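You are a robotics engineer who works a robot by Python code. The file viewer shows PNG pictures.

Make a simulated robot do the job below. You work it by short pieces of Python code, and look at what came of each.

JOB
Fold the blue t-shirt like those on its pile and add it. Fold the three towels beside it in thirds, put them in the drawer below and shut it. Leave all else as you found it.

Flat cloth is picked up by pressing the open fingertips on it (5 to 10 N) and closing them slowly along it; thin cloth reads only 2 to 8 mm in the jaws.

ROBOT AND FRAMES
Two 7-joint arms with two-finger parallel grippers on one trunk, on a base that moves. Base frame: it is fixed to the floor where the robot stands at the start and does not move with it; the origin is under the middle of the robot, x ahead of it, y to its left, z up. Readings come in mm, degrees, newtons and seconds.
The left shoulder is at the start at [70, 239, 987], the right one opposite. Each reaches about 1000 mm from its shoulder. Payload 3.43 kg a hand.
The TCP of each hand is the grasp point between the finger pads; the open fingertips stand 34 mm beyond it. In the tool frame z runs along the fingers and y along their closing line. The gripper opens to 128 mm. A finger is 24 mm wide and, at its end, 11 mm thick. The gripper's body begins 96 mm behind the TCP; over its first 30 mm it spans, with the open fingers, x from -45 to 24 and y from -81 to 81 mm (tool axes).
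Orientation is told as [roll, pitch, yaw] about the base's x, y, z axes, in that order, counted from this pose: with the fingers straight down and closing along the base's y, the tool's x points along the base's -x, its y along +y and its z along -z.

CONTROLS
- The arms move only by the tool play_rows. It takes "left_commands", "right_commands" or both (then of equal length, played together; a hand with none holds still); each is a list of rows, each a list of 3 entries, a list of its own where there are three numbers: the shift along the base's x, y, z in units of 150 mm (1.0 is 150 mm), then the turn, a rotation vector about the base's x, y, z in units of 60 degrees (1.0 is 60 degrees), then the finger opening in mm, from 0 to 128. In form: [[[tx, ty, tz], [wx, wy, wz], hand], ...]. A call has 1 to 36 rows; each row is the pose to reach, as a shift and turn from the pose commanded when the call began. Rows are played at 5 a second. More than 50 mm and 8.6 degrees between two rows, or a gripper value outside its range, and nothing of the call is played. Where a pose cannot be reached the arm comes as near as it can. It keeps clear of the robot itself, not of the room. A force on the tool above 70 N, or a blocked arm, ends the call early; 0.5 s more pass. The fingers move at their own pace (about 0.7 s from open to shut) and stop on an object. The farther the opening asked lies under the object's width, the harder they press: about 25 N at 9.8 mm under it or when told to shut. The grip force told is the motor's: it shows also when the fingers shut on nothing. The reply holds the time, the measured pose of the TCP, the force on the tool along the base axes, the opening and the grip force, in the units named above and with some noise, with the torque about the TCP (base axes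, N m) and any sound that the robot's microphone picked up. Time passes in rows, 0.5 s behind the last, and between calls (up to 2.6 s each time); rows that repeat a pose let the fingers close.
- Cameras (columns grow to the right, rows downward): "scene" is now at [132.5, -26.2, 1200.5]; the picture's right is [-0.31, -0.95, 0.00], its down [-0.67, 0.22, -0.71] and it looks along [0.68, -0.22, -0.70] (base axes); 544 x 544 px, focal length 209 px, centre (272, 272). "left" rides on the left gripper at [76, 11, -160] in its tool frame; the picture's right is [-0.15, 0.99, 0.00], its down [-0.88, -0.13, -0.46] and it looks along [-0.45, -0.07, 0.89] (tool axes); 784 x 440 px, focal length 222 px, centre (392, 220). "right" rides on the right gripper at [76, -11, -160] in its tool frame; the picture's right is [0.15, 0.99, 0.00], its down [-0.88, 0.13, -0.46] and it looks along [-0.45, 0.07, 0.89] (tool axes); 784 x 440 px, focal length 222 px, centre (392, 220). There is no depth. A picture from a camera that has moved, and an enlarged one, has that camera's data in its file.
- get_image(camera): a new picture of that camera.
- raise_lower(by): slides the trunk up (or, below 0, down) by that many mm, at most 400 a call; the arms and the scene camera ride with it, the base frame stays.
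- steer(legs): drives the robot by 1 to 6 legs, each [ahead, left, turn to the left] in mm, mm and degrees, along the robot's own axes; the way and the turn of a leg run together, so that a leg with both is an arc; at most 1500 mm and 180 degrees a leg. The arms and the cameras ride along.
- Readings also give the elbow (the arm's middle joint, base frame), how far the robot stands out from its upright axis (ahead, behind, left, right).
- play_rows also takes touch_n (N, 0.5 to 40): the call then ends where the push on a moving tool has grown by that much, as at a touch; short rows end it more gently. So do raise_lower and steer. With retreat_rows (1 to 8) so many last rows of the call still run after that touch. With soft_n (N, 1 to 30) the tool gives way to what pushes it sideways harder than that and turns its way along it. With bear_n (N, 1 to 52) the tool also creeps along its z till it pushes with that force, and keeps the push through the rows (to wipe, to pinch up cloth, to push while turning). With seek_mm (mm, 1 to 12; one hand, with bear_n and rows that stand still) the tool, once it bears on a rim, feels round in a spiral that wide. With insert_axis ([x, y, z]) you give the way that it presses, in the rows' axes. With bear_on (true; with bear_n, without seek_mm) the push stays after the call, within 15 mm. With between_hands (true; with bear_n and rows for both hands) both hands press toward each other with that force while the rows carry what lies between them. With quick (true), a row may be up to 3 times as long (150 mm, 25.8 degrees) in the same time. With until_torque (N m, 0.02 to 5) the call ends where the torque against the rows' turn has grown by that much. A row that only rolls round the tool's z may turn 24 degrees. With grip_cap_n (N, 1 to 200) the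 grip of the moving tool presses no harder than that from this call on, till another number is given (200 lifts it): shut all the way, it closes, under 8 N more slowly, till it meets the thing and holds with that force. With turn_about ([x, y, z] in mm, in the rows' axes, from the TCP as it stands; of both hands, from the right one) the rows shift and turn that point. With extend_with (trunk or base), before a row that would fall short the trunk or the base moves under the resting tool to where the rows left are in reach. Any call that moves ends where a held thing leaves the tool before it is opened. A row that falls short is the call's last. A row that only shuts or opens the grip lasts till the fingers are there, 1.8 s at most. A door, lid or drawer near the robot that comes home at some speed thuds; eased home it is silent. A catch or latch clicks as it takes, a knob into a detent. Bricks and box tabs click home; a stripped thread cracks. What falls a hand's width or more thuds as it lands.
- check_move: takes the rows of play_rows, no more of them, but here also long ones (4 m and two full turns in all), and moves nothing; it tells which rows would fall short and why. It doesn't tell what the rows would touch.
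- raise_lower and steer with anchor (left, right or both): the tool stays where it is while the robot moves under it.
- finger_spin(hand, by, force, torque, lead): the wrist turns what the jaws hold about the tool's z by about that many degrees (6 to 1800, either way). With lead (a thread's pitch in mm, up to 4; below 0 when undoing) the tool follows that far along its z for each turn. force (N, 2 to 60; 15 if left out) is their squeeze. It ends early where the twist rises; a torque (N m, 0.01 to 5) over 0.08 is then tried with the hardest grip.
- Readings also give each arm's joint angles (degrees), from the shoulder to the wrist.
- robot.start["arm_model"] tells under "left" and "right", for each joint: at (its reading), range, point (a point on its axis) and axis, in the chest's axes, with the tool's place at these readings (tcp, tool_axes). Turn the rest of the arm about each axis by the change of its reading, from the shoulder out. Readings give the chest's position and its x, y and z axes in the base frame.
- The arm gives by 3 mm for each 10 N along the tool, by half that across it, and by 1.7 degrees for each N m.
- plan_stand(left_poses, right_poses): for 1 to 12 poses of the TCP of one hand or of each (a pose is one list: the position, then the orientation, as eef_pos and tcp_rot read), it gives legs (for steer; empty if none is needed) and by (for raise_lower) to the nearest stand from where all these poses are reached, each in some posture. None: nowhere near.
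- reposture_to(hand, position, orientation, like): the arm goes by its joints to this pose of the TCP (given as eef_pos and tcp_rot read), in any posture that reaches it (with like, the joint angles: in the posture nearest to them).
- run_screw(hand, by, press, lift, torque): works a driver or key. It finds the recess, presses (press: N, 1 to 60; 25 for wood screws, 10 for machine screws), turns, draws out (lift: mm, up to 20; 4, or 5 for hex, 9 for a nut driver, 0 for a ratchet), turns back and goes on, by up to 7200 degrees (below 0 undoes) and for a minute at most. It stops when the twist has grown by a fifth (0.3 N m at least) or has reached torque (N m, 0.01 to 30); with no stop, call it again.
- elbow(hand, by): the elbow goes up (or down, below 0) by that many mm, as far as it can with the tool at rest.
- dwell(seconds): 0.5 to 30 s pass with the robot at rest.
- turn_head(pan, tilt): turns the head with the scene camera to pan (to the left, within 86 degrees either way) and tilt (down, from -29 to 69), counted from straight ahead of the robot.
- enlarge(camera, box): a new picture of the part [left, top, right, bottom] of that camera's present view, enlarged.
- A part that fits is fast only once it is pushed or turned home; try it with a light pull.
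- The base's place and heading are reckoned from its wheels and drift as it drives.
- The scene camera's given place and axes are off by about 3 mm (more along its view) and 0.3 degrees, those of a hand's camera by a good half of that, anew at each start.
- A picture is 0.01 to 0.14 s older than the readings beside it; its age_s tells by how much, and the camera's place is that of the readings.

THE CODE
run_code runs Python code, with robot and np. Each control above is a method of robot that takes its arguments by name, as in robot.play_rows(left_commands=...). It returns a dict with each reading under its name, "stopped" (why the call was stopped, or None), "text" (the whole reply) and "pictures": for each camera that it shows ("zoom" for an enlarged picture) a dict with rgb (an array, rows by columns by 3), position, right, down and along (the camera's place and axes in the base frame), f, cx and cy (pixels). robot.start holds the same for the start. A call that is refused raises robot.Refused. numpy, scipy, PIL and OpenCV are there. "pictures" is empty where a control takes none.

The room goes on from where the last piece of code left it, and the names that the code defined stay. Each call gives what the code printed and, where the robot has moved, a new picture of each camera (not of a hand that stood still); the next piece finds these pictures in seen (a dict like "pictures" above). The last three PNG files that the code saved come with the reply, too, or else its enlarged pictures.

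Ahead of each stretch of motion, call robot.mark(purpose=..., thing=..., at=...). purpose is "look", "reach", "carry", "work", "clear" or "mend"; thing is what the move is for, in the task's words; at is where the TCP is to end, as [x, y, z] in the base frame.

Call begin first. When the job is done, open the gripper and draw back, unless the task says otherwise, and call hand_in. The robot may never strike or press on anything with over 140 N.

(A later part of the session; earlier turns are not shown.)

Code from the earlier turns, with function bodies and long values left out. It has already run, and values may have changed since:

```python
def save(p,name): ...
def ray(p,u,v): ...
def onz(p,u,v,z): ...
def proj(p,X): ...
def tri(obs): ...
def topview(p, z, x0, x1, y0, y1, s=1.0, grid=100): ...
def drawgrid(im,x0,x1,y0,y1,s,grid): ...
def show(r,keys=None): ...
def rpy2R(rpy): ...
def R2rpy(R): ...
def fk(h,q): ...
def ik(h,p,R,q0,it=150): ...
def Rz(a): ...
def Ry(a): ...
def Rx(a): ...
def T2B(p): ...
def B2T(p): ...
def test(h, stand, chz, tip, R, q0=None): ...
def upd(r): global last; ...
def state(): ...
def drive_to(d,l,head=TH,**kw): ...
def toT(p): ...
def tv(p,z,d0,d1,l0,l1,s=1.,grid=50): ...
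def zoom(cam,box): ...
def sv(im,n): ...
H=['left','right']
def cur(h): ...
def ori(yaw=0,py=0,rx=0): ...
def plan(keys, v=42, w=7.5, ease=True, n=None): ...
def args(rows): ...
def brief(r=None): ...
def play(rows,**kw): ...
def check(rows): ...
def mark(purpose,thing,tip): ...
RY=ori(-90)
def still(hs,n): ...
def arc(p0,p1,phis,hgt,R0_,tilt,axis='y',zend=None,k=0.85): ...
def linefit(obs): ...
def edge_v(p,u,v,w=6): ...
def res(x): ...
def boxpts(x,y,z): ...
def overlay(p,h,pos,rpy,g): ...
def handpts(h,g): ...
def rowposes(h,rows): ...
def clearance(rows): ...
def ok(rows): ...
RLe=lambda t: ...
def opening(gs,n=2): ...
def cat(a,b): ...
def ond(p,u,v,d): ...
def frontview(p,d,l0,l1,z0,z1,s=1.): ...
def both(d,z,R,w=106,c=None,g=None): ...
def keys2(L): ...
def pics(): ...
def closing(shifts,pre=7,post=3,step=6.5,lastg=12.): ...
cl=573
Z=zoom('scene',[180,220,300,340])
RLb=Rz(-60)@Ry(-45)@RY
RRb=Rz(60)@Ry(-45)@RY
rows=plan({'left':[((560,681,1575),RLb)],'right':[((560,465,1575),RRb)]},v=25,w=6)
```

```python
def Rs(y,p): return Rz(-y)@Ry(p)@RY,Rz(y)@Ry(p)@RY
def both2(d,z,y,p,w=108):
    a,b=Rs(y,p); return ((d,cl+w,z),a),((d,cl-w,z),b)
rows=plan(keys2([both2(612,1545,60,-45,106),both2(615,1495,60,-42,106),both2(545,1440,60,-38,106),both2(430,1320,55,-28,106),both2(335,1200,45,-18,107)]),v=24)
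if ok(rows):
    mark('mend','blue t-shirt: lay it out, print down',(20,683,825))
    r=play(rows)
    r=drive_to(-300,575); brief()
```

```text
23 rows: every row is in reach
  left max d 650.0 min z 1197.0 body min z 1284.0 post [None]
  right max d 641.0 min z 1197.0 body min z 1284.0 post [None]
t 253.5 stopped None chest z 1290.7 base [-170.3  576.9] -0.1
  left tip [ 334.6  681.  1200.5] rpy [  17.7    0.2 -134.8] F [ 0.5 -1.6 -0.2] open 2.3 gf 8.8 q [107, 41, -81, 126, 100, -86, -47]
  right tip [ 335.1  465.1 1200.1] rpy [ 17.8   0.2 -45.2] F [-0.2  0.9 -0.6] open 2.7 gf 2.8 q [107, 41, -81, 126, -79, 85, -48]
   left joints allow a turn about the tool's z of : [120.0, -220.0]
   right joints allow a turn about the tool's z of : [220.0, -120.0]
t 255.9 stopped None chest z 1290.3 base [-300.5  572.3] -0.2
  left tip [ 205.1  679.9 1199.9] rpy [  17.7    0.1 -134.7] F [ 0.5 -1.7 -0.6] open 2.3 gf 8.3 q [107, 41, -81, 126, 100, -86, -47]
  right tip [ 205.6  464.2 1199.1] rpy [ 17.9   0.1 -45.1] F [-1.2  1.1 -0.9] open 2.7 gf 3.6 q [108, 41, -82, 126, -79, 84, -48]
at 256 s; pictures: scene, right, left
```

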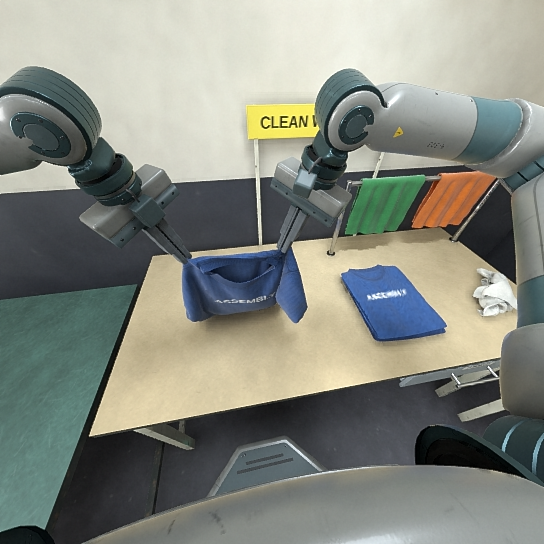

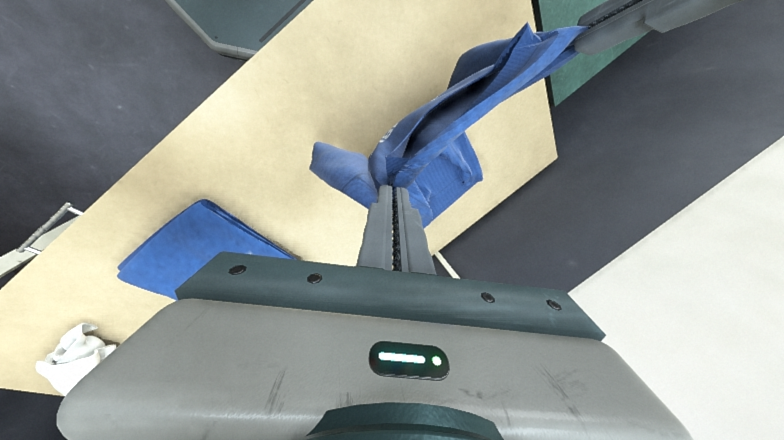

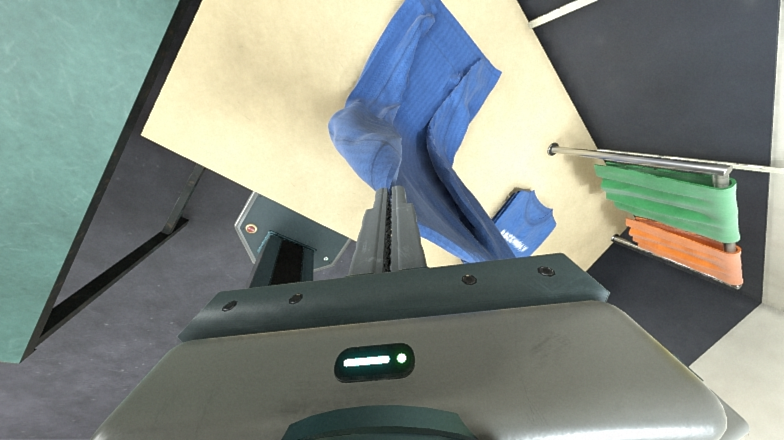

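```python
save(zoom('left',[300,0,560,230]),'z1.png'); save(zoom('scene',[170,220,320,370]),'z2.png'); sv(tv(zoom('left',[300,0,560,230]),806,200,760,330,830,1.3),'t1.png')
```

```text
at 258 s; pictures: z1.png, z2.png, t1.png
```

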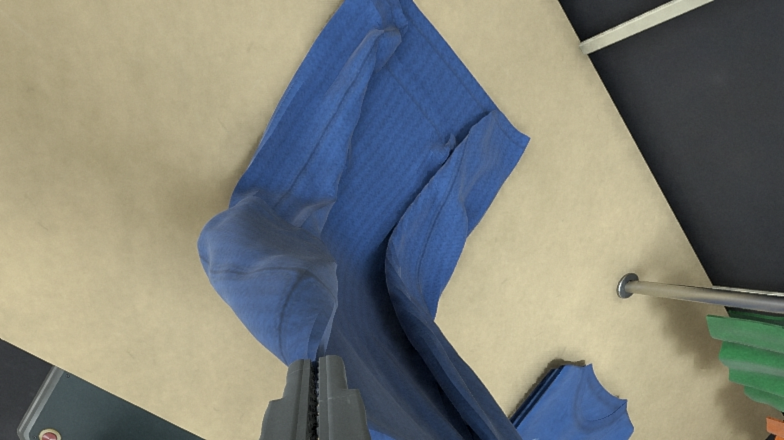

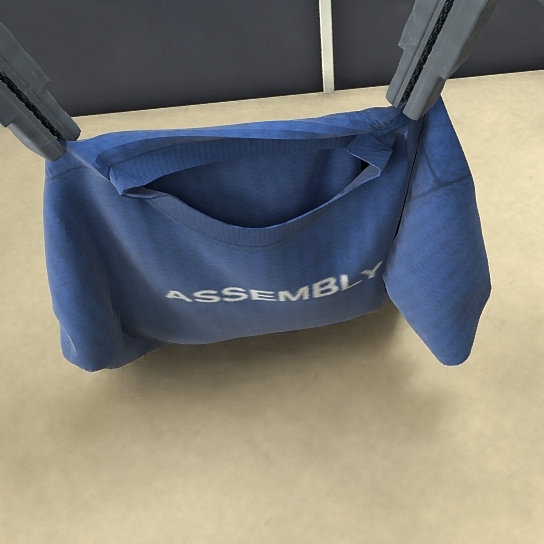

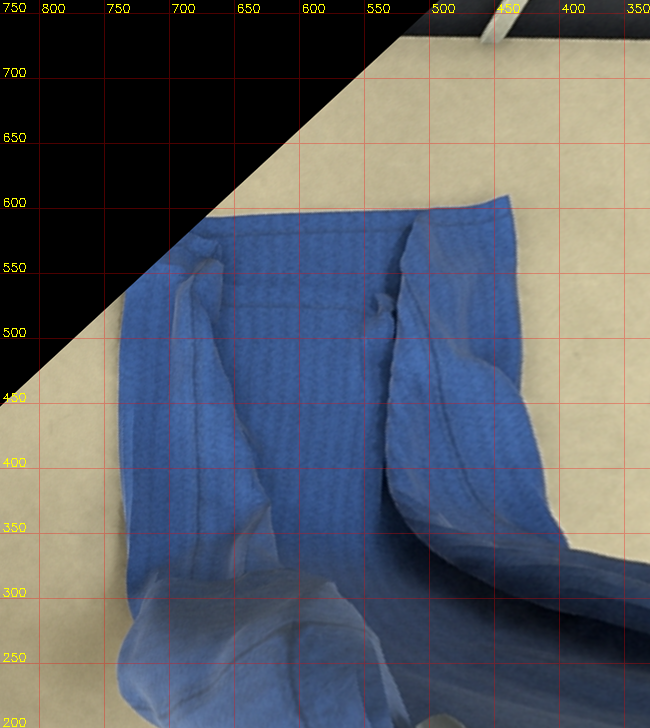

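```python
rows=plan(keys2([both2(185,1110,55,-12,106)]),v=24)
if ok(rows):
    r=play(rows)
    r=drive_to(-410,573); brief()
    rows=plan(keys2([both2(20,990,55,-6,106),both2(-30,900,50,0,106)]),v=22)
    if ok(rows):
        r=play(rows)
        save(zoom('scene',[140,230,340,430]),'z2.png')
```

```text
6 rows: every row is in reach
  left max d 260.0 min z 1108.0 body min z 1198.0 post [np.float64(687.0)]
  right max d 263.0 min z 1108.0 body min z 1198.0 post [np.float64(528.0)]
t 260.0 stopped None chest z 1289.1 base [-300.4  572.3] -0.2
  left tip [ 183.7  678.9 1110.8] rpy [  12.     0.1 -144.9] F [ 0.6 -1.7 -0.2] open 2.3 gf 8.1 q [99, 40, -85, 129, 95, -84, -54]
  right tip [ 184.1  466.7 1110.4] rpy [ 12.   -0.1 -35.2] F [-0.7  0.7 -0.5] open 2.7 gf 3.5 q [101, 40, -87, 129, -85, 82, -55]
   left joints allow a turn about the tool's z of : [110.0, -230.0]
   right joints allow a turn about the tool's z of : [230.0, -110.0]
t 262.4 stopped None chest z 1290.5 base [-410.8  576.9] 0.0
  left tip [  76.9  681.6 1109.6] rpy [  11.9    0.1 -144.7] F [ 0.5 -1.5 -0.2] open 2.3 gf 8.5 q [100, 40, -86, 129, 95, -84, -54]
  right tip [  77.3  469.8 1109.5] rpy [ 11.9   0.  -35. ] F [-0.8  0.6 -0.7] open 2.7 gf 2.8 q [101, 40, -88, 129, -85, 82, -55]
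13 rows: every row is in reach
  left max d 148.0 min z 900.0 body min z 994.0 post [np.float64(738.0)]
  right max d 141.0 min z 900.0 body min z 994.0 post [np.float64(620.0)]
t 267.0 stopped None chest z 1289.0 base [-410.8  576.9] 0.0
  left tip [-30.6 679.1 900.1] rpy [   0.1    0.  -140.2] F [ 0.7 -0.6 -0.2] open 2.3 gf 8.1 q [80, 31, -102, 137, 71, -85, -32]
  right tip [-30.6 467.2 900.8] rpy [  0.1  -0.1 -40. ] F [-0.7  0.6 -0.1] open 2.7 gf 3.8 q [81, 31, -104, 137, -109, 83, -32]
   left joints allow a turn about the tool's z of : [160.0, -210.0]
   right joints allow a turn about the tool's z of : [210.0, -160.0]
at 267 s; pictures: scene, right, left, z2.png
```

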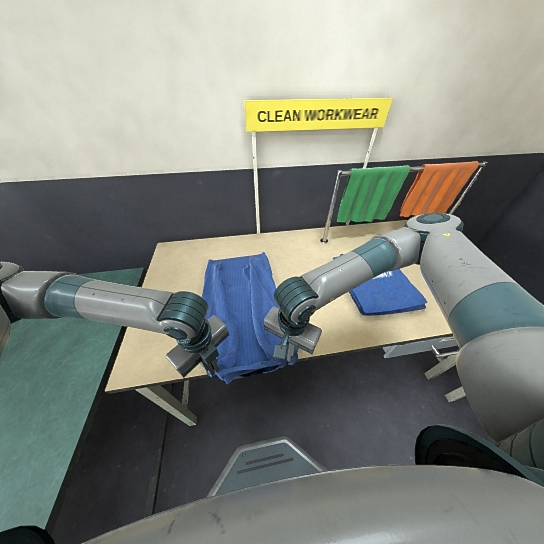

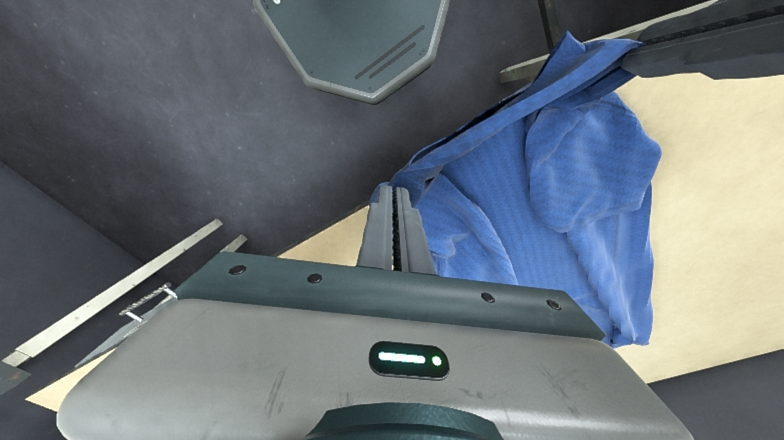

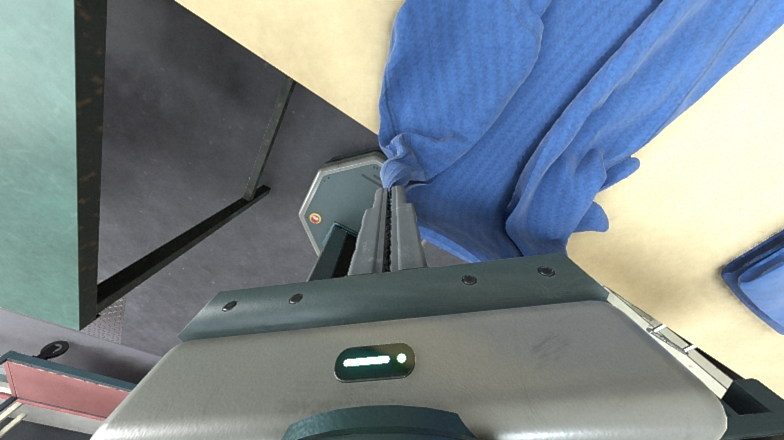

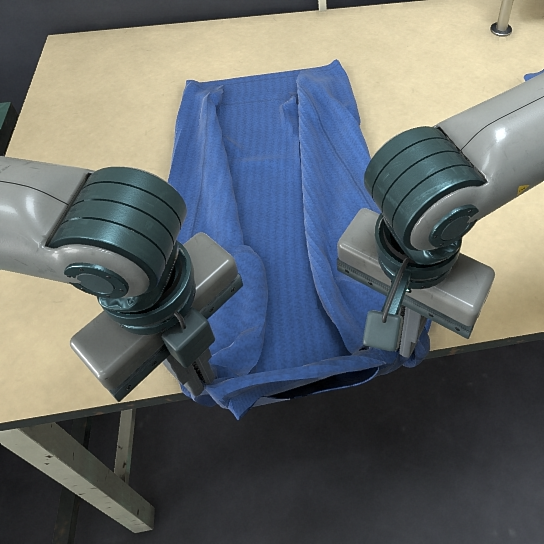

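```python
rows=plan(keys2([both2(-70,845,30,3,108),both2(-88,806,15,6,110)]),v=22)
for h in H:
    l=rows[h][-1]; rows[h]+= [[l[0],l[1],30.]]*2
if ok(rows):
    r=play(rows)
    rows=plan({'left':[((-92,690,850),Rs(10,4)[0],30),((-20,790,910),RY,20),((150,830,900),RY,14)],'right':[((-92,456,850),Rs(10,4)[1],30),((-20,350,910),RY,20),((150,270,900),RY,14)]},v=42)
    if ok(rows):
        mark('clear','blue t-shirt',(150,830,900))
        r=play(rows)
        Z=zoom('scene',[150,235,330,415]); save(Z,'z2.png'); sv(tv(Z,806,-160,700,300,880,1.1),'t1.png')
```

```text
9 rows: every row is in reach
  left max d 54.0 min z 803.0 body min z 896.0 post [np.float64(775.0)]
  right max d 51.0 min z 803.0 body min z 896.0 post [np.float64(675.0)]
t 269.0 stopped None chest z 1289.8 base [-410.8  576.9] 0.0
  left tip [-87.7 682.9 806.1] rpy [  -6.    -0.  -104.9] F [0.4 0.2 0. ] open 30.4 gf 0.0 q [65, 30, -105, 133, 61, -86, 2]
  right tip [-88.  462.6 805.9] rpy [ -6.2   0.1 -75.1] F [-0.3  0.3 -0.8] open 29.6 gf 0.1 q [66, 31, -106, 133, -119, 84, 2]
   left_mean force : [0.43, -0.11, -0.19]
   right_mean force : [-0.24, 0.38, -0.65]
   left joints allow a turn about the tool's z of : [200.0, -190.0]
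   right joints allow a turn about the tool's z of : [190.0, -200.0]
11 rows: every row is in reach
  left max d 231.0 min z 825.0 body min z 918.0 post [np.float64(769.0)]
  right max d 231.0 min z 825.0 body min z 918.0 post [np.float64(394.0)]
t 272.4 stopped None chest z 1289.5 base [-410.8  576.9] 0.0
  left tip [149.4 830.  900.2] rpy [ -0.2   0.1 -90.3] F [ 0.3  0.1 -0.4] open 14.4 gf 0.0 q [80, 48, -94, 110, 79, -81, -27]
  right tip [149.7 270.1 900.1] rpy [  0.    0.2 -89.7] F [-0.5  0.3 -0.5] open 14.8 gf 0.0 q [81, 54, -96, 109, -100, 79, -33]
   left joints allow a turn about the tool's z of : [140.0, -200.0]
   right joints allow a turn about the tool's z of : [210.0, -140.0]
at 272 s; pictures: scene, right, left, z2.png, t1.png
```

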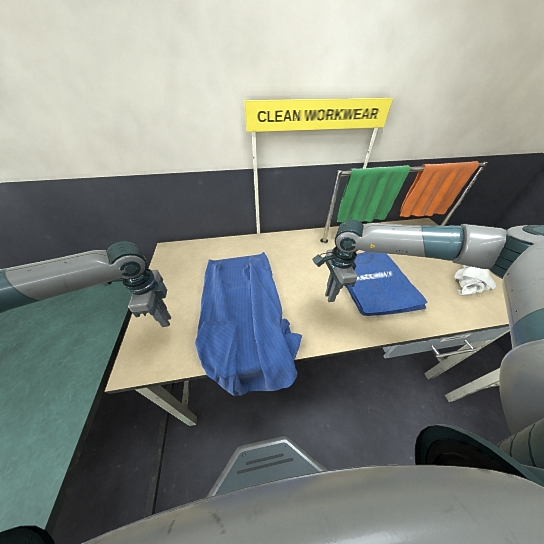

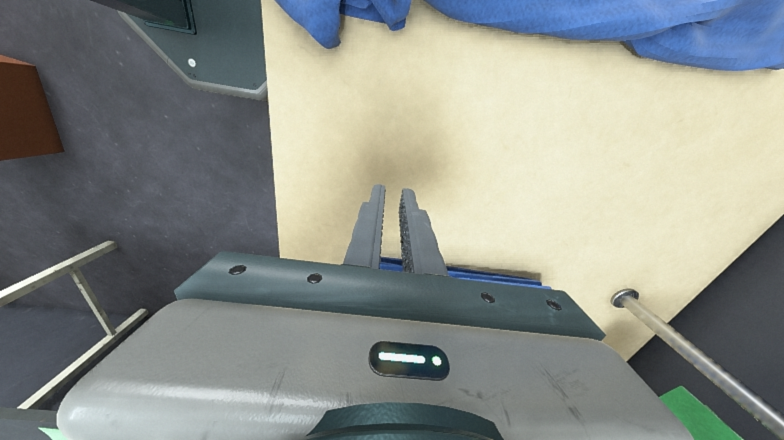

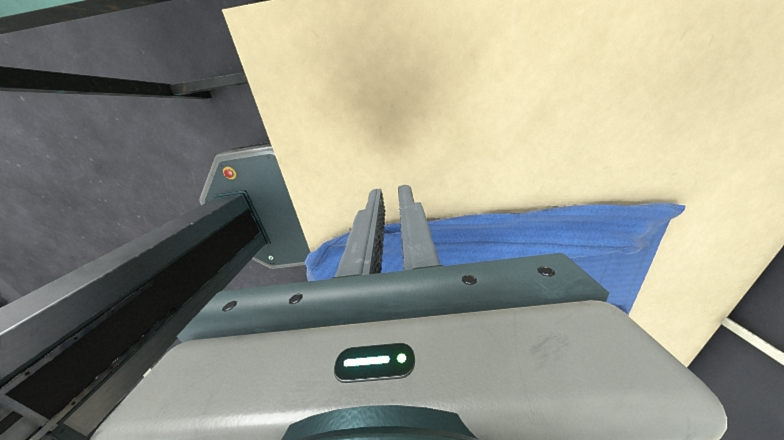

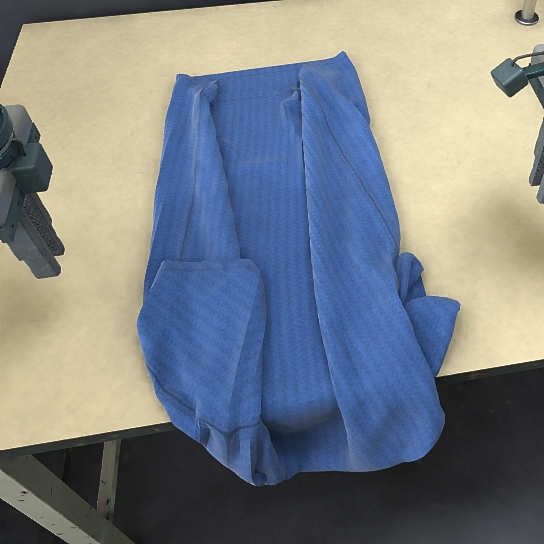

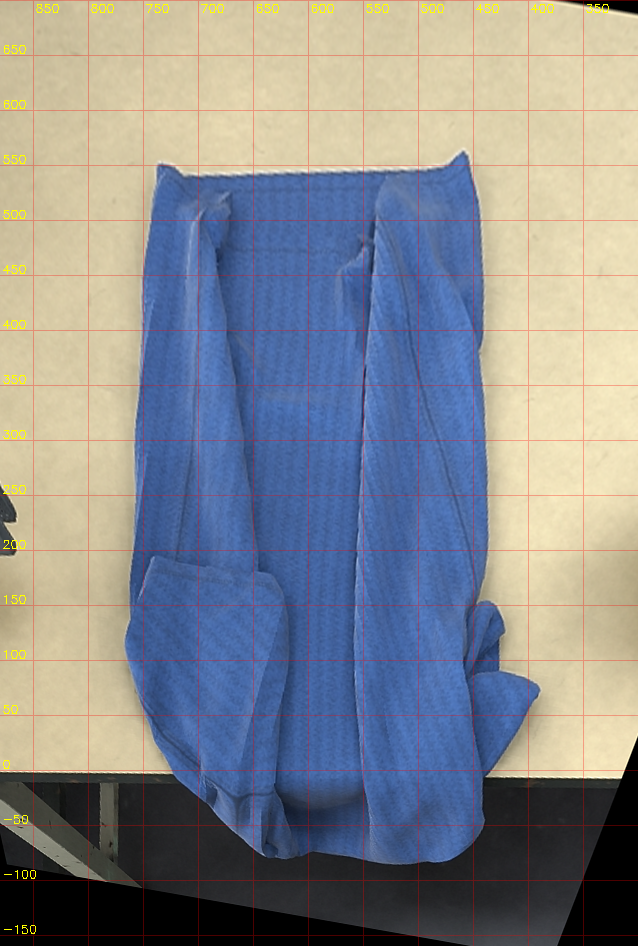

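```python
ZS=zoom('scene',[255,305,315,365]); save(ZS,'z1.png'); ZS2=zoom('scene',[190,310,280,400]); save(ZS2,'z2.png'); ZR=zoom('right',[260,0,460,112]); save(ZR,'z3.png')
```

```text
at 272 s; pictures: z1.png, z2.png, z3.png
```

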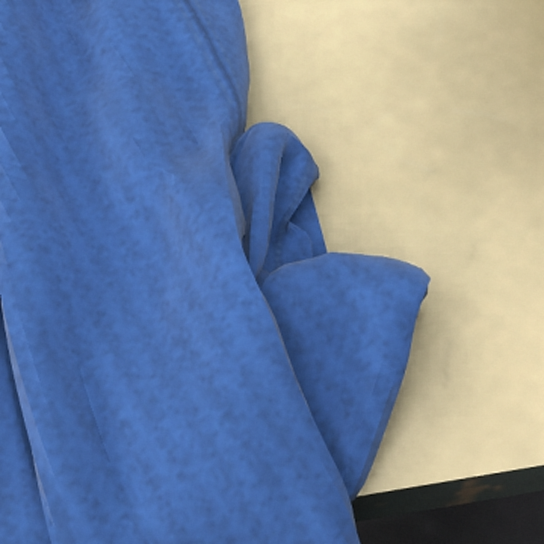

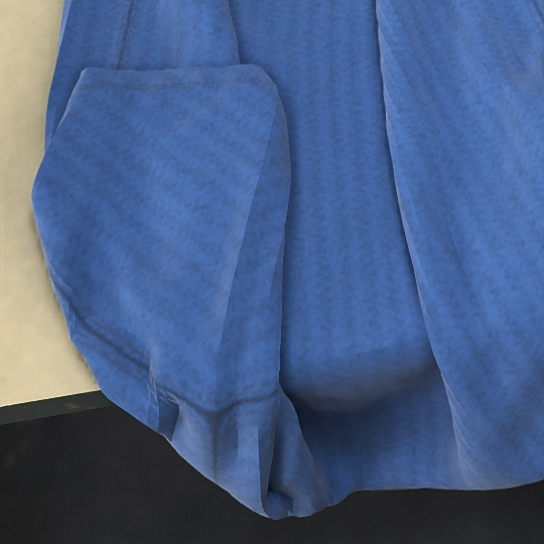

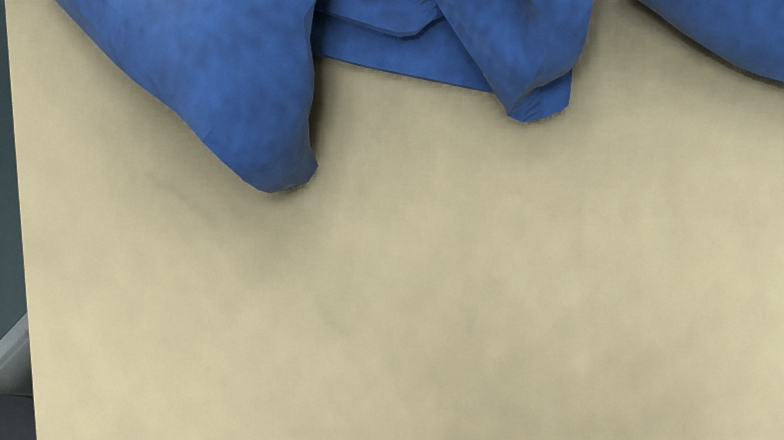

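```python
rows=plan({'left':[((156,715,870),RY,34),((157,700,826),RY,34)],'right':[((66,385,865),RY,66),((62,404,812),RY,66)]},v=36)
if ok(rows):
    mark('mend','blue t-shirt: sleeves, to spread it flat',(157,700,812))
    r=play(rows)
    rows={'left':[[[0,0,0],[0,0,0],g] for g in [34.]*9+[26.,0.,0.]],'right':[[[0,0,0],[0,0,0],g] for g in [66.]*9+[40.,0.,0.]]}
    r=play(rows,bear_n=6)
    save(zoom('left',[300,130,480,260]),'z1.png'); save(zoom('right',[300,130,480,260]),'z2.png')
```

```text
8 rows: every row is in reach
  left max d 238.0 min z 826.0 body min z 920.0 post [np.float64(655.0)]
  right max d 220.0 min z 812.0 body min z 906.0 post [np.float64(408.0)]
t 274.5 stopped None chest z 1290.2 base [-410.8  576.9] 0.0
  left tip [157.5 699.6 825.3] rpy [  0.1   0.1 -89.7] F [-0.  -0.5  0.2] open 32.4 gf 0.1 q [73, 31, -97, 101, 72, -78, -16]
  right tip [ 62.6 403.4 811.8] rpy [  0.1  -0.6 -90.2] F [-0.6  0.4 -0.2] open 66.7 gf 0.0 q [70, 40, -100, 119, -115, 78, -7]
   left joints allow a turn about the tool's z of : [160.0, -210.0]
   right joints allow a turn about the tool's z of : [200.0, -180.0]
t 282.9 stopped None chest z 1290.2 base [-410.8  577. ] 0.0
  left tip [156.8 699.3 804.1] rpy [  0.2  -0.2 -89.8] F [-0.7  0.   6.1] open 6.2 gf 3.1 q [71, 30, -97, 100, 70, -77, -17]
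  right tip [ 62.1 404.4 801.4] rpy [  0.    0.  -90.1] F [-0.6  0.4  6.1] open 3.9 gf 25.4 q [69, 40, -100, 118, -116, 77, -8]
   left_mean force : [-0.57, -0.11, 4.4]
   right_mean force : [-0.76, -0.06, 5.13]
   left joints allow a turn about the tool's z of : [160.0, -220.0]
   right joints allow a turn about the tool's z of : [200.0, -180.0]
at 283 s; pictures: scene, right, left, z1.png, z2.png
```

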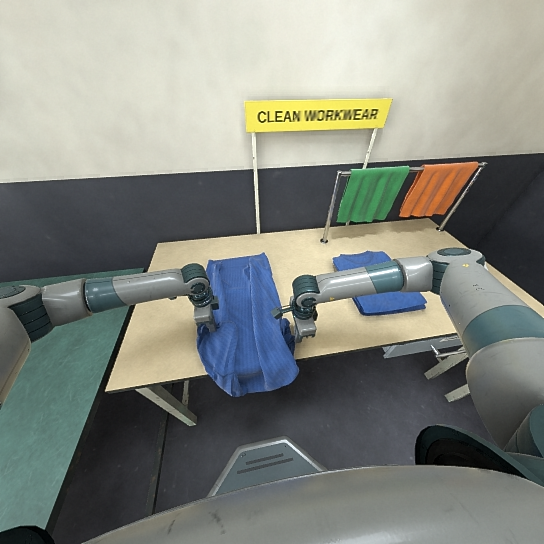

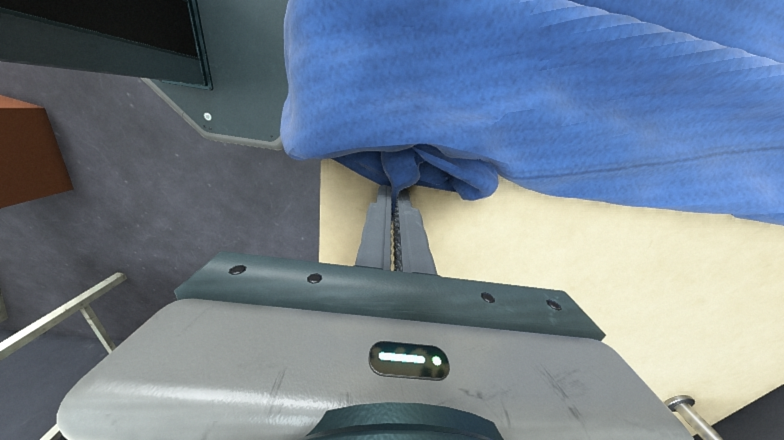

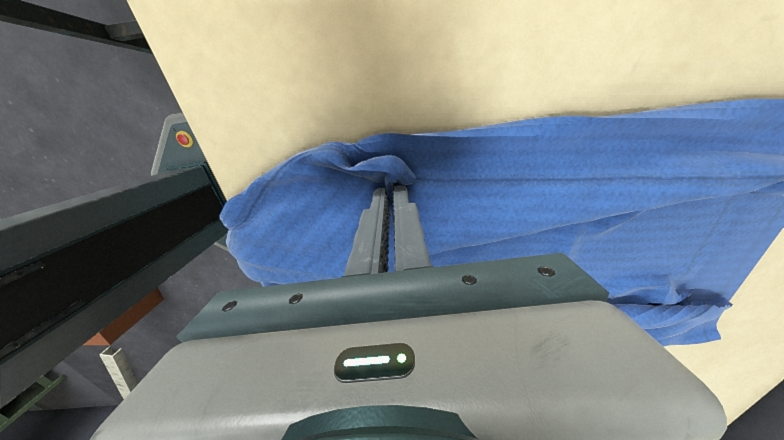

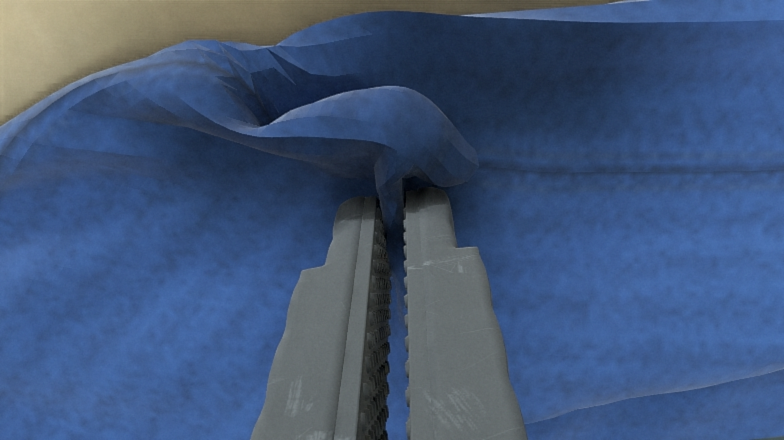

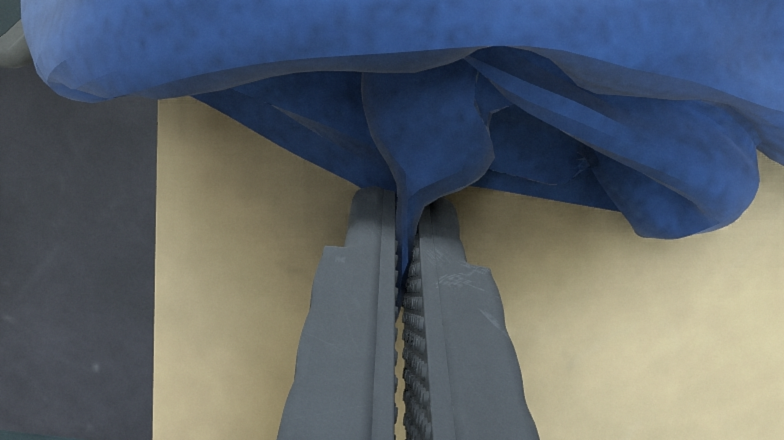

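```python
rows=plan({'left':[((160,725,860),RY),((200,820,905),RY),((235,880,905),RY)],'right':[((75,380,840),RY),((160,335,895),RY),((235,315,905),RY)]},v=22)
if ok(rows):
    mark('mend','blue t-shirt: spread it flat by the sleeves',(235,900,830))
    r=play(rows)
    Z=zoom('scene',[130,225,350,445]); save(Z,'z2.png')
```

```text
14 rows: every row is in reach
  left max d 316.0 min z 815.0 body min z 909.0 post [np.float64(658.0)]
  right max d 316.0 min z 808.0 body min z 902.0 post [np.float64(331.0)]
t 286.1 stopped None chest z 1291.5 base [-410.8  576.9] 0.0
  left tip [235.4 880.9 902. ] rpy [  0.1   0.1 -89.9] F [-0.1 -0.9 -0.3] open 3.9 gf 24.7 q [79, 46, -92, 92, 82, -81, -43]
  right tip [234.9 314.6 902.5] rpy [  0.2  -0.3 -90.2] F [-0.5  1.1 -0.9] open 3.9 gf 24.5 q [81, 42, -94, 93, -98, 80, -38]
   left joints allow a turn about the tool's z of : [120.0, -220.0]
   right joints allow a turn about the tool's z of : [210.0, -130.0]
at 287 s; pictures: scene, right, left, z2.png
```

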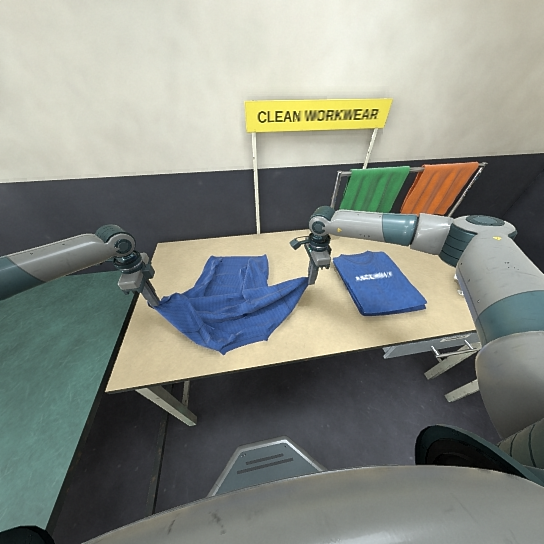

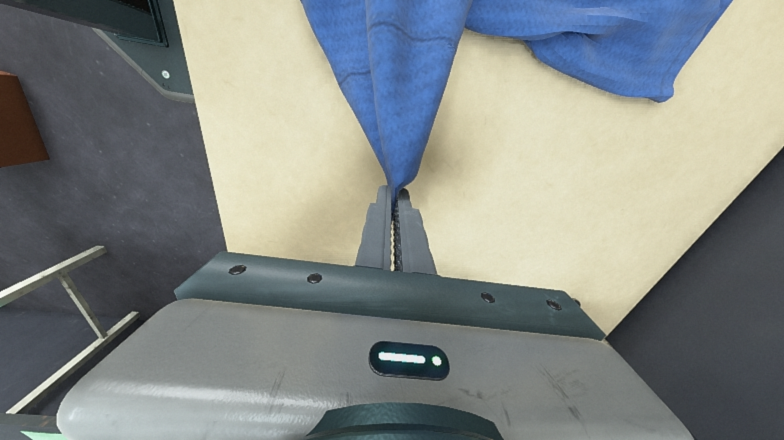

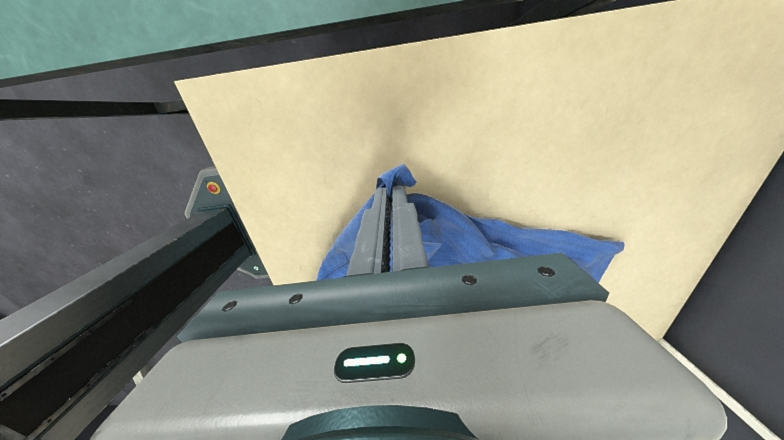

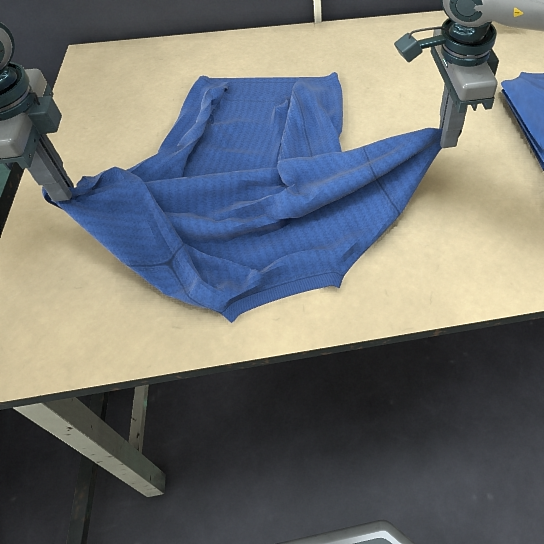

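```python
rows=plan({'left':[((232,905,865),RY),((228,940,850),RY)],'right':[((232,290,865),RY),((228,255,850),RY)]},v=8,ease=False)
if ok(rows):
    r=play(rows,touch_n=3)
    Z=zoom('scene',[120,225,350,455]); save(Z,'z2.png')
```

```text
11 rows: every row is in reach
  left max d 316.0 min z 850.0 body min z 944.0 post [np.float64(780.0)]
  right max d 315.0 min z 850.0 body min z 944.0 post [np.float64(315.0)]
t 291.2 stopped stopped in row 11 (left hand): the force on the tool changed by as much as was asked; the commanded pose now lies on the row's line, as far along as the tool got chest z 1290.2 base [-410.8  576.9] 0.0
  left tip [229.9 927.3 853.4] rpy [  0.    0.  -89.9] F [ 0.3 -3.2 -0.3] open 3.9 gf 26.2 q [76, 49, -93, 88, 81, -76, -49]
  right tip [229.7 267.9 852.2] rpy [  0.1  -0.1 -90.2] F [-0.2  2.2 -0.9] open 3.9 gf 24.8 q [76, 45, -94, 90, -100, 76, -43]
   left joints allow a turn about the tool's z of : [120.0, -220.0]
   right joints allow a turn about the tool's z of : [220.0, -120.0]
   stopped in row 11 (left hand) : the force on the tool changed by as much as was asked; the commanded pose now lies on the row's line, as far along as the tool got
at 292 s; pictures: scene, right, left, z2.png
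```

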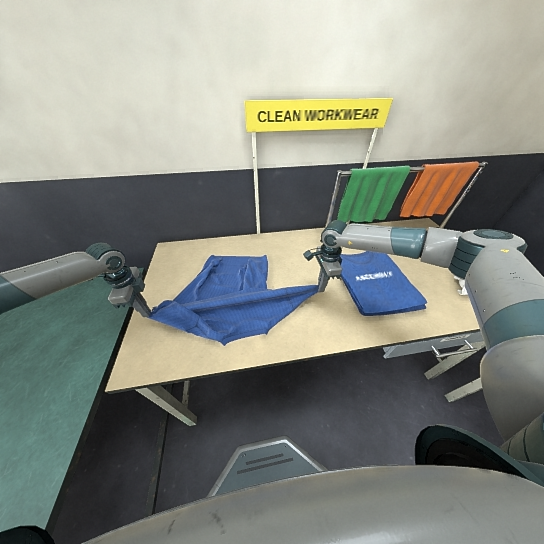

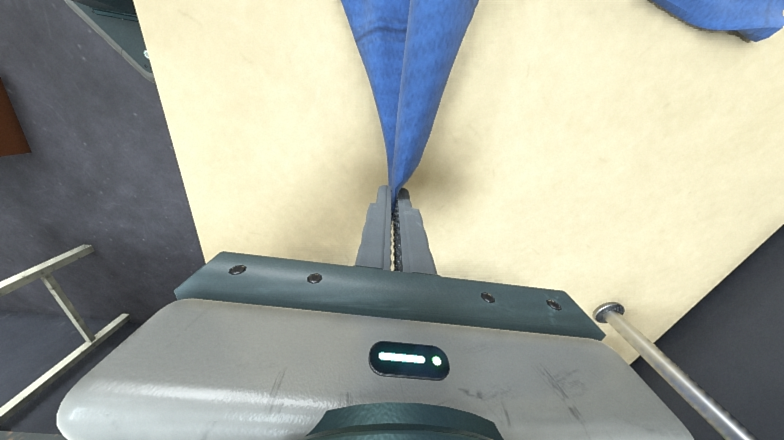

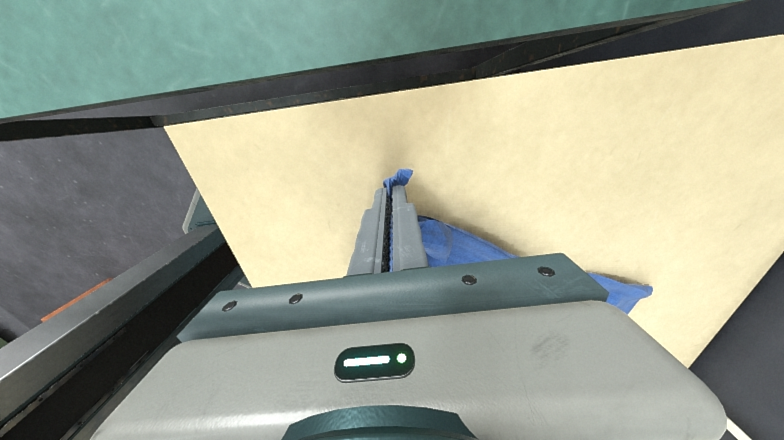

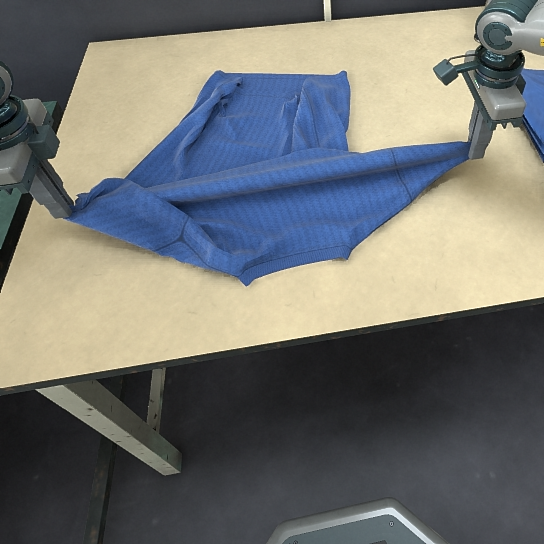

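```python
rows=plan({'left':[((215,926,814),RY)],'right':[((215,269,814),RY)]},v=16)
for h in H:
    l=rows[h][-1]; rows[h]+= [[l[0],l[1],32.]]*2
if ok(rows):
    r=play(rows)
    rows=plan({'left':[((213,934,845),RY,32),((190,860,890),RY,24),((150,740,880),RY,14)],'right':[((213,261,845),RY,32),((190,330,890),RY,24),((160,440,880),RY,14)]},v=40)
    if ok(rows):
        r=play(rows)
        P=pics()
        sv(np.hstack([tv(P['left'],806,0,450,600,1000,1.3),tv(P['right'],806,0,450,220,620,1.3)]),'t1.png')
        Z=zoom('scene',[120,225,350,455]); save(Z,'z2.png')
```

```text
7 rows: every row is in reach
  left max d 309.0 min z 814.0 body min z 908.0 post [np.float64(824.0)]
  right max d 308.0 min z 814.0 body min z 908.0 post [np.float64(320.0)]
t 293.3 stopped None chest z 1290.2 base [-410.8  576.9] 0.0
  left tip [214.4 925.8 813.6] rpy [  0.    0.  -90.5] F [ 0.5 -0.6  0.3] open 32.0 gf 0.2 q [72, 49, -94, 89, 78, -72, -48]
  right tip [215.2 269.  813.9] rpy [ -0.4  -0.1 -90.1] F [ 0.   0.3 -0.4] open 32.0 gf 0.0 q [73, 45, -95, 90, -102, 73, -43]
   left_mean force : [0.46, -0.36, 0.15]
   right_mean force : [-0.08, 0.32, -0.32]
   left joints allow a turn about the tool's z of : [120.0, -220.0]
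   right joints allow a turn about the tool's z of : [220.0, -130.0]
8 rows: every row is in reach
  left max d 295.0 min z 834.0 body min z 928.0 post [np.float64(692.0)]
  right max d 296.0 min z 834.0 body min z 928.0 post [np.float64(330.0)]
t 295.7 stopped None chest z 1290.4 base [-410.8  576.9] 0.0
  left tip [150.1 739.6 880.6] rpy [  0.    0.2 -89.9] F [ 0.5 -0.   0. ] open 14.0 gf 0.0 q [77, 37, -94, 108, 76, -82, -17]
  right tip [160.1 440.2 880.5] rpy [  0.4  -0.1 -89.8] F [-0.4  0.  -0.7] open 14.0 gf 0.0 q [78, 33, -95, 105, -104, 82, -16]
   left joints allow a turn about the tool's z of : [150.0, -200.0]
   right joints allow a turn about the tool's z of : [200.0, -150.0]
at 296 s; pictures: scene, right, left, t1.png, z2.png
```

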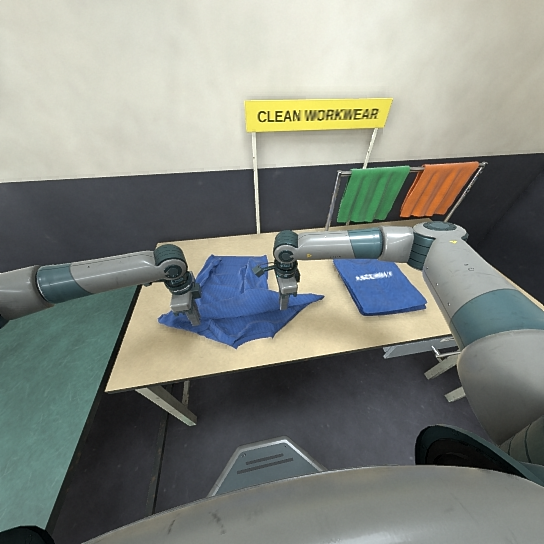

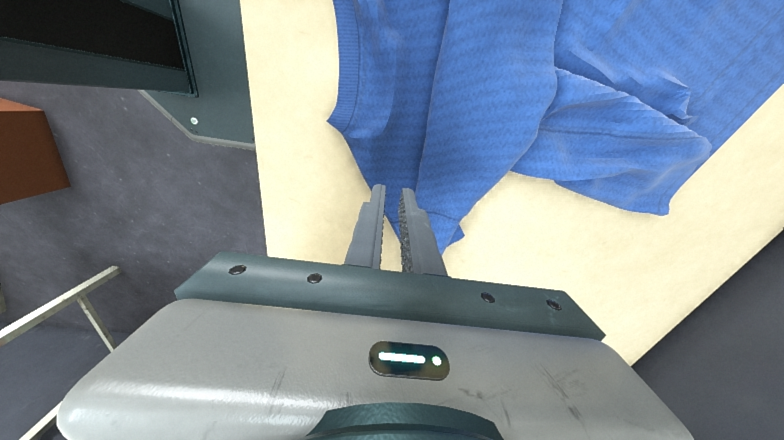

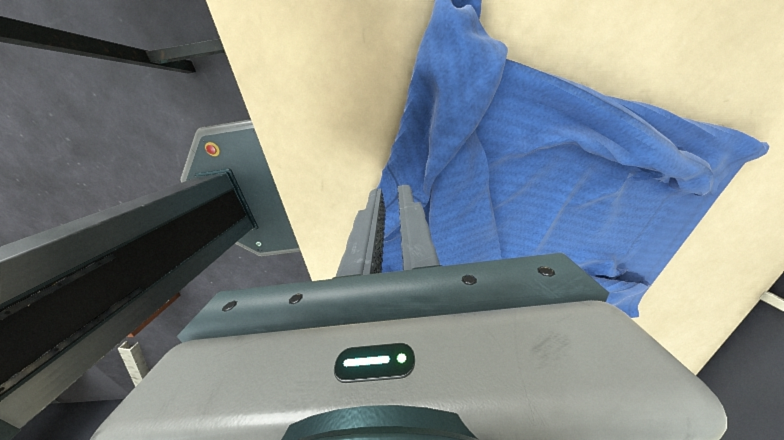

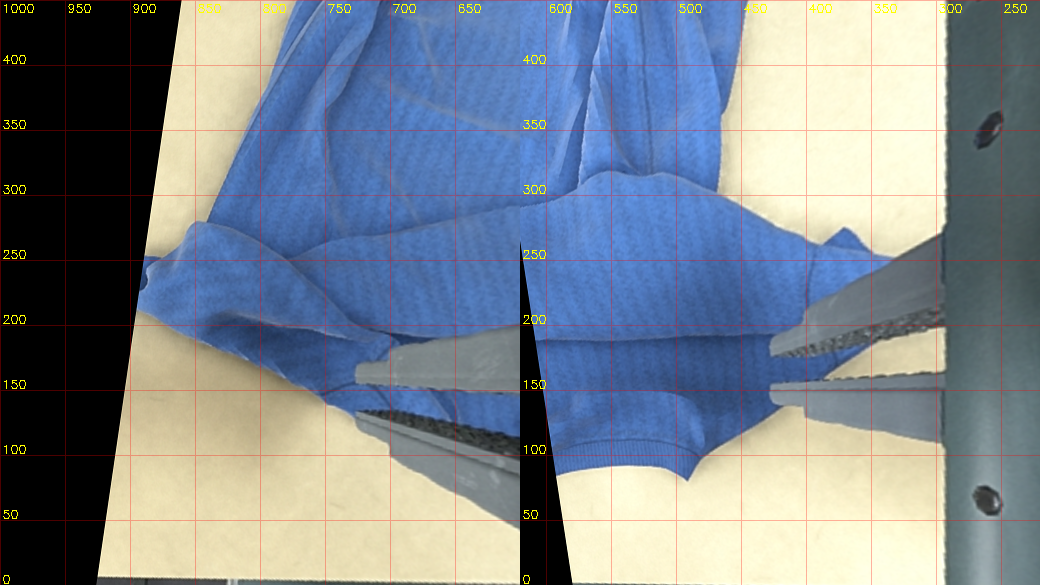

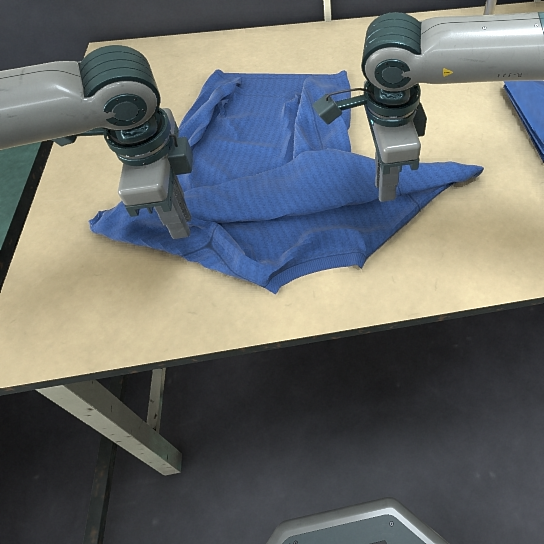

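```python
rows=plan({'left':[((150,730,815),RY,14)],'right':[((158,436,813),RY,14)]},v=28)
if ok(rows):
    mark('mend','blue t-shirt: slide the shoulders to the front edge',(50,780,805))
    r=play(rows)
    pl,pr=cur('left')[0],cur('right')[0]
    rows=cat(still(H,6),plan({'left':[(pl+[-45,30,0],),(pl+[-105,50,0],)],'right':[(pr+[-45,5,0],),(pr+[-110,15,0],)]},v=13))
    if ok(rows):
        r=play(rows,bear_n=4)
        Z=zoom('scene',[120,225,350,455]); save(Z,'z2.png')
```

```text
4 rows: every row is in reach
  left max d 231.0 min z 815.0 body min z 909.0 post [np.float64(684.0)]
  right max d 240.0 min z 813.0 body min z 907.0 post [np.float64(462.0)]
t 297.0 stopped None chest z 1290.4 base [-410.8  577. ] 0.0
  left tip [150.1 730.3 814.8] rpy [  0.    0.2 -89.9] F [ 0.1 -0.1  0. ] open 14.0 gf 0.0 q [71, 34, -96, 103, 71, -78, -18]
  right tip [157.4 435.6 813.2] rpy [ -0.2   0.3 -89.9] F [ 0.1  0.1 -0.2] open 14.0 gf 0.0 q [72, 32, -97, 101, -108, 77, -18]
   left joints allow a turn about the tool's z of : [150.0, -210.0]
   right joints allow a turn about the tool's z of : [210.0, -150.0]
17 rows: every row is in reach
  left max d 231.0 min z 815.0 body min z 909.0 post [np.float64(684.0)]
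  right max d 239.0 min z 813.0 body min z 907.0 post [np.float64(461.0)]
t 301.0 stopped None chest z 1290.4 base [-410.8  576.9] 0.0
  left tip [ 45.9 779.8 803.9] rpy [  0.2  -0.2 -89.9] F [ 1.7 -1.4  4.3] open 14.0 gf 0.9 q [67, 46, -98, 122, 62, -78, -10]
  right tip [ 48.9 451.6 802.5] rpy [  0.1   0.3 -89.9] F [1.7 0.8 4.1] open 14.0 gf 0.1 q [67, 34, -99, 118, -117, 80, -2]
   left joints allow a turn about the tool's z of : [180.0, -210.0]
   right joints allow a turn about the tool's z of : [200.0, -190.0]
at 302 s; pictures: scene, right, left, z2.png
```

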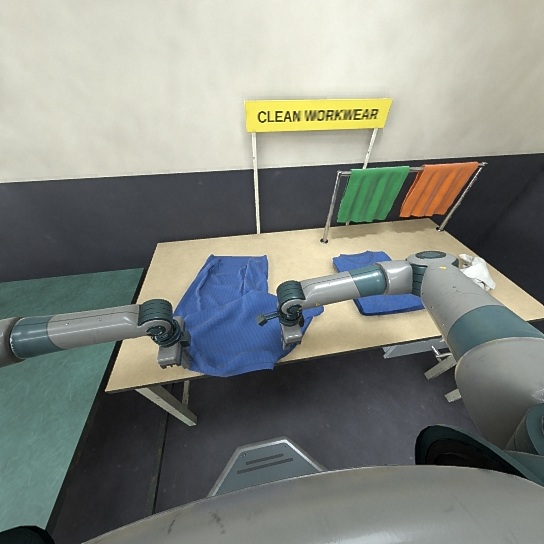

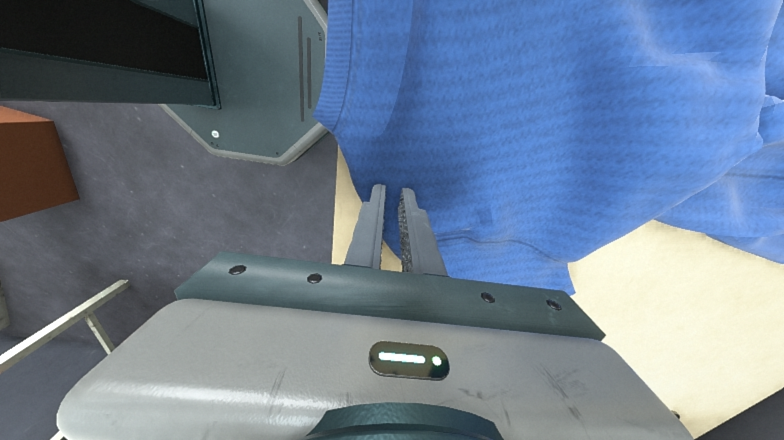

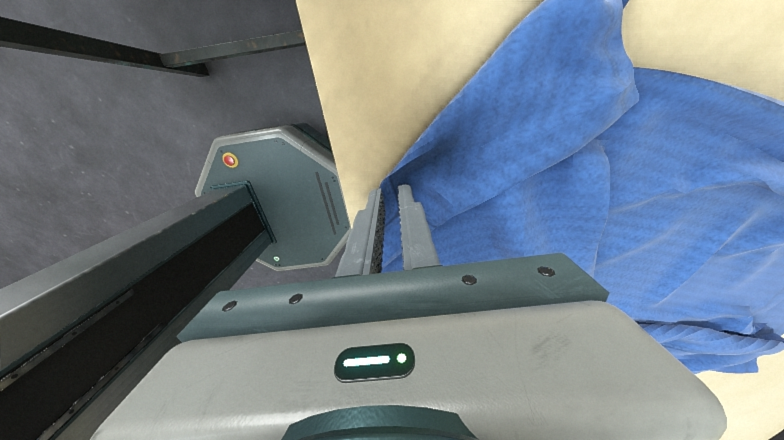

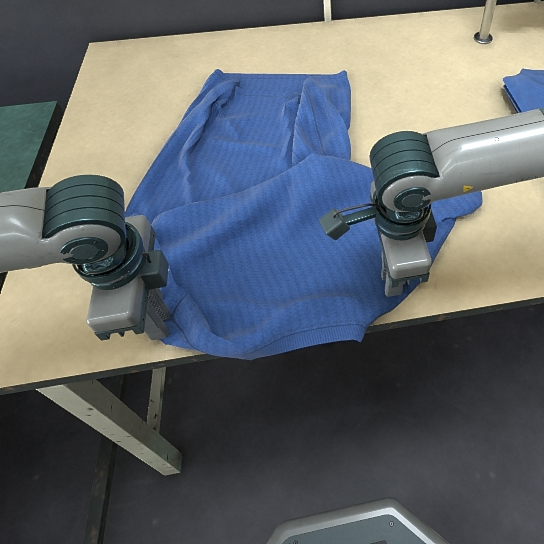

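```python
rows=plan({'left':[((50,780,840),RY,16),((160,760,895),RY,26),((270,735,900),RY,34)],'right':[((53,452,840),RY,16),((160,465,895),RY,26),((270,490,900),RY,34)]},v=42)
if ok(rows):
    mark('mend','blue t-shirt: corners of the hem',(510,735,900))
    r=play(rows)
    r=drive_to(-170,595); brief()
    P=pics()
    ZL=zoom('left',[280,100,540,280]); ZR=zoom('right',[280,0,540,200]); ZS=zoom('scene',[190,255,310,375])
    save(ZL,'z1.png');save(ZR,'z2.png');save(ZS,'z3.png')
```

```text
9 rows: every row is in reach
  left max d 351.0 min z 823.0 body min z 917.0 post [np.float64(630.0)]
  right max d 351.0 min z 823.0 body min z 917.0 post [np.float64(419.0)]
t 304.8 stopped None chest z 1289.7 base [-410.8  576.9] 0.0
  left tip [269.2 735.4 898.3] rpy [ -0.5   0.3 -89.9] F [-0.4 -0.2 -0.4] open 33.1 gf 0.1 q [79, 28, -90, 83, 81, -84, -35]
  right tip [268.6 489.6 897.5] rpy [ -0.4  -0.2 -90.4] F [-0.3  0.2 -0.4] open 32.8 gf 0.0 q [79, 20, -91, 79, -99, 84, -30]
   left joints allow a turn about the tool's z of : [130.0, -210.0]
   right joints allow a turn about the tool's z of : [220.0, -140.0]
t 307.2 stopped None chest z 1289.7 base [-167.4  592. ] 0.3
  left tip [509.4 757.5 899.2] rpy [ -0.3   0.3 -89.6] F [ 0.3 -0.  -0.1] open 33.1 gf 0.1 q [79, 28, -90, 83, 81, -84, -35]
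  right tip [509.9 510.9 898.9] rpy [ -0.2  -0.2 -90.1] F [ 0.   0.2 -0.5] open 32.8 gf 0.0 q [79, 20, -91, 79, -99, 84, -30]
at 307 s; pictures: scene, right, left, z1.png, z2.png, z3.png
```

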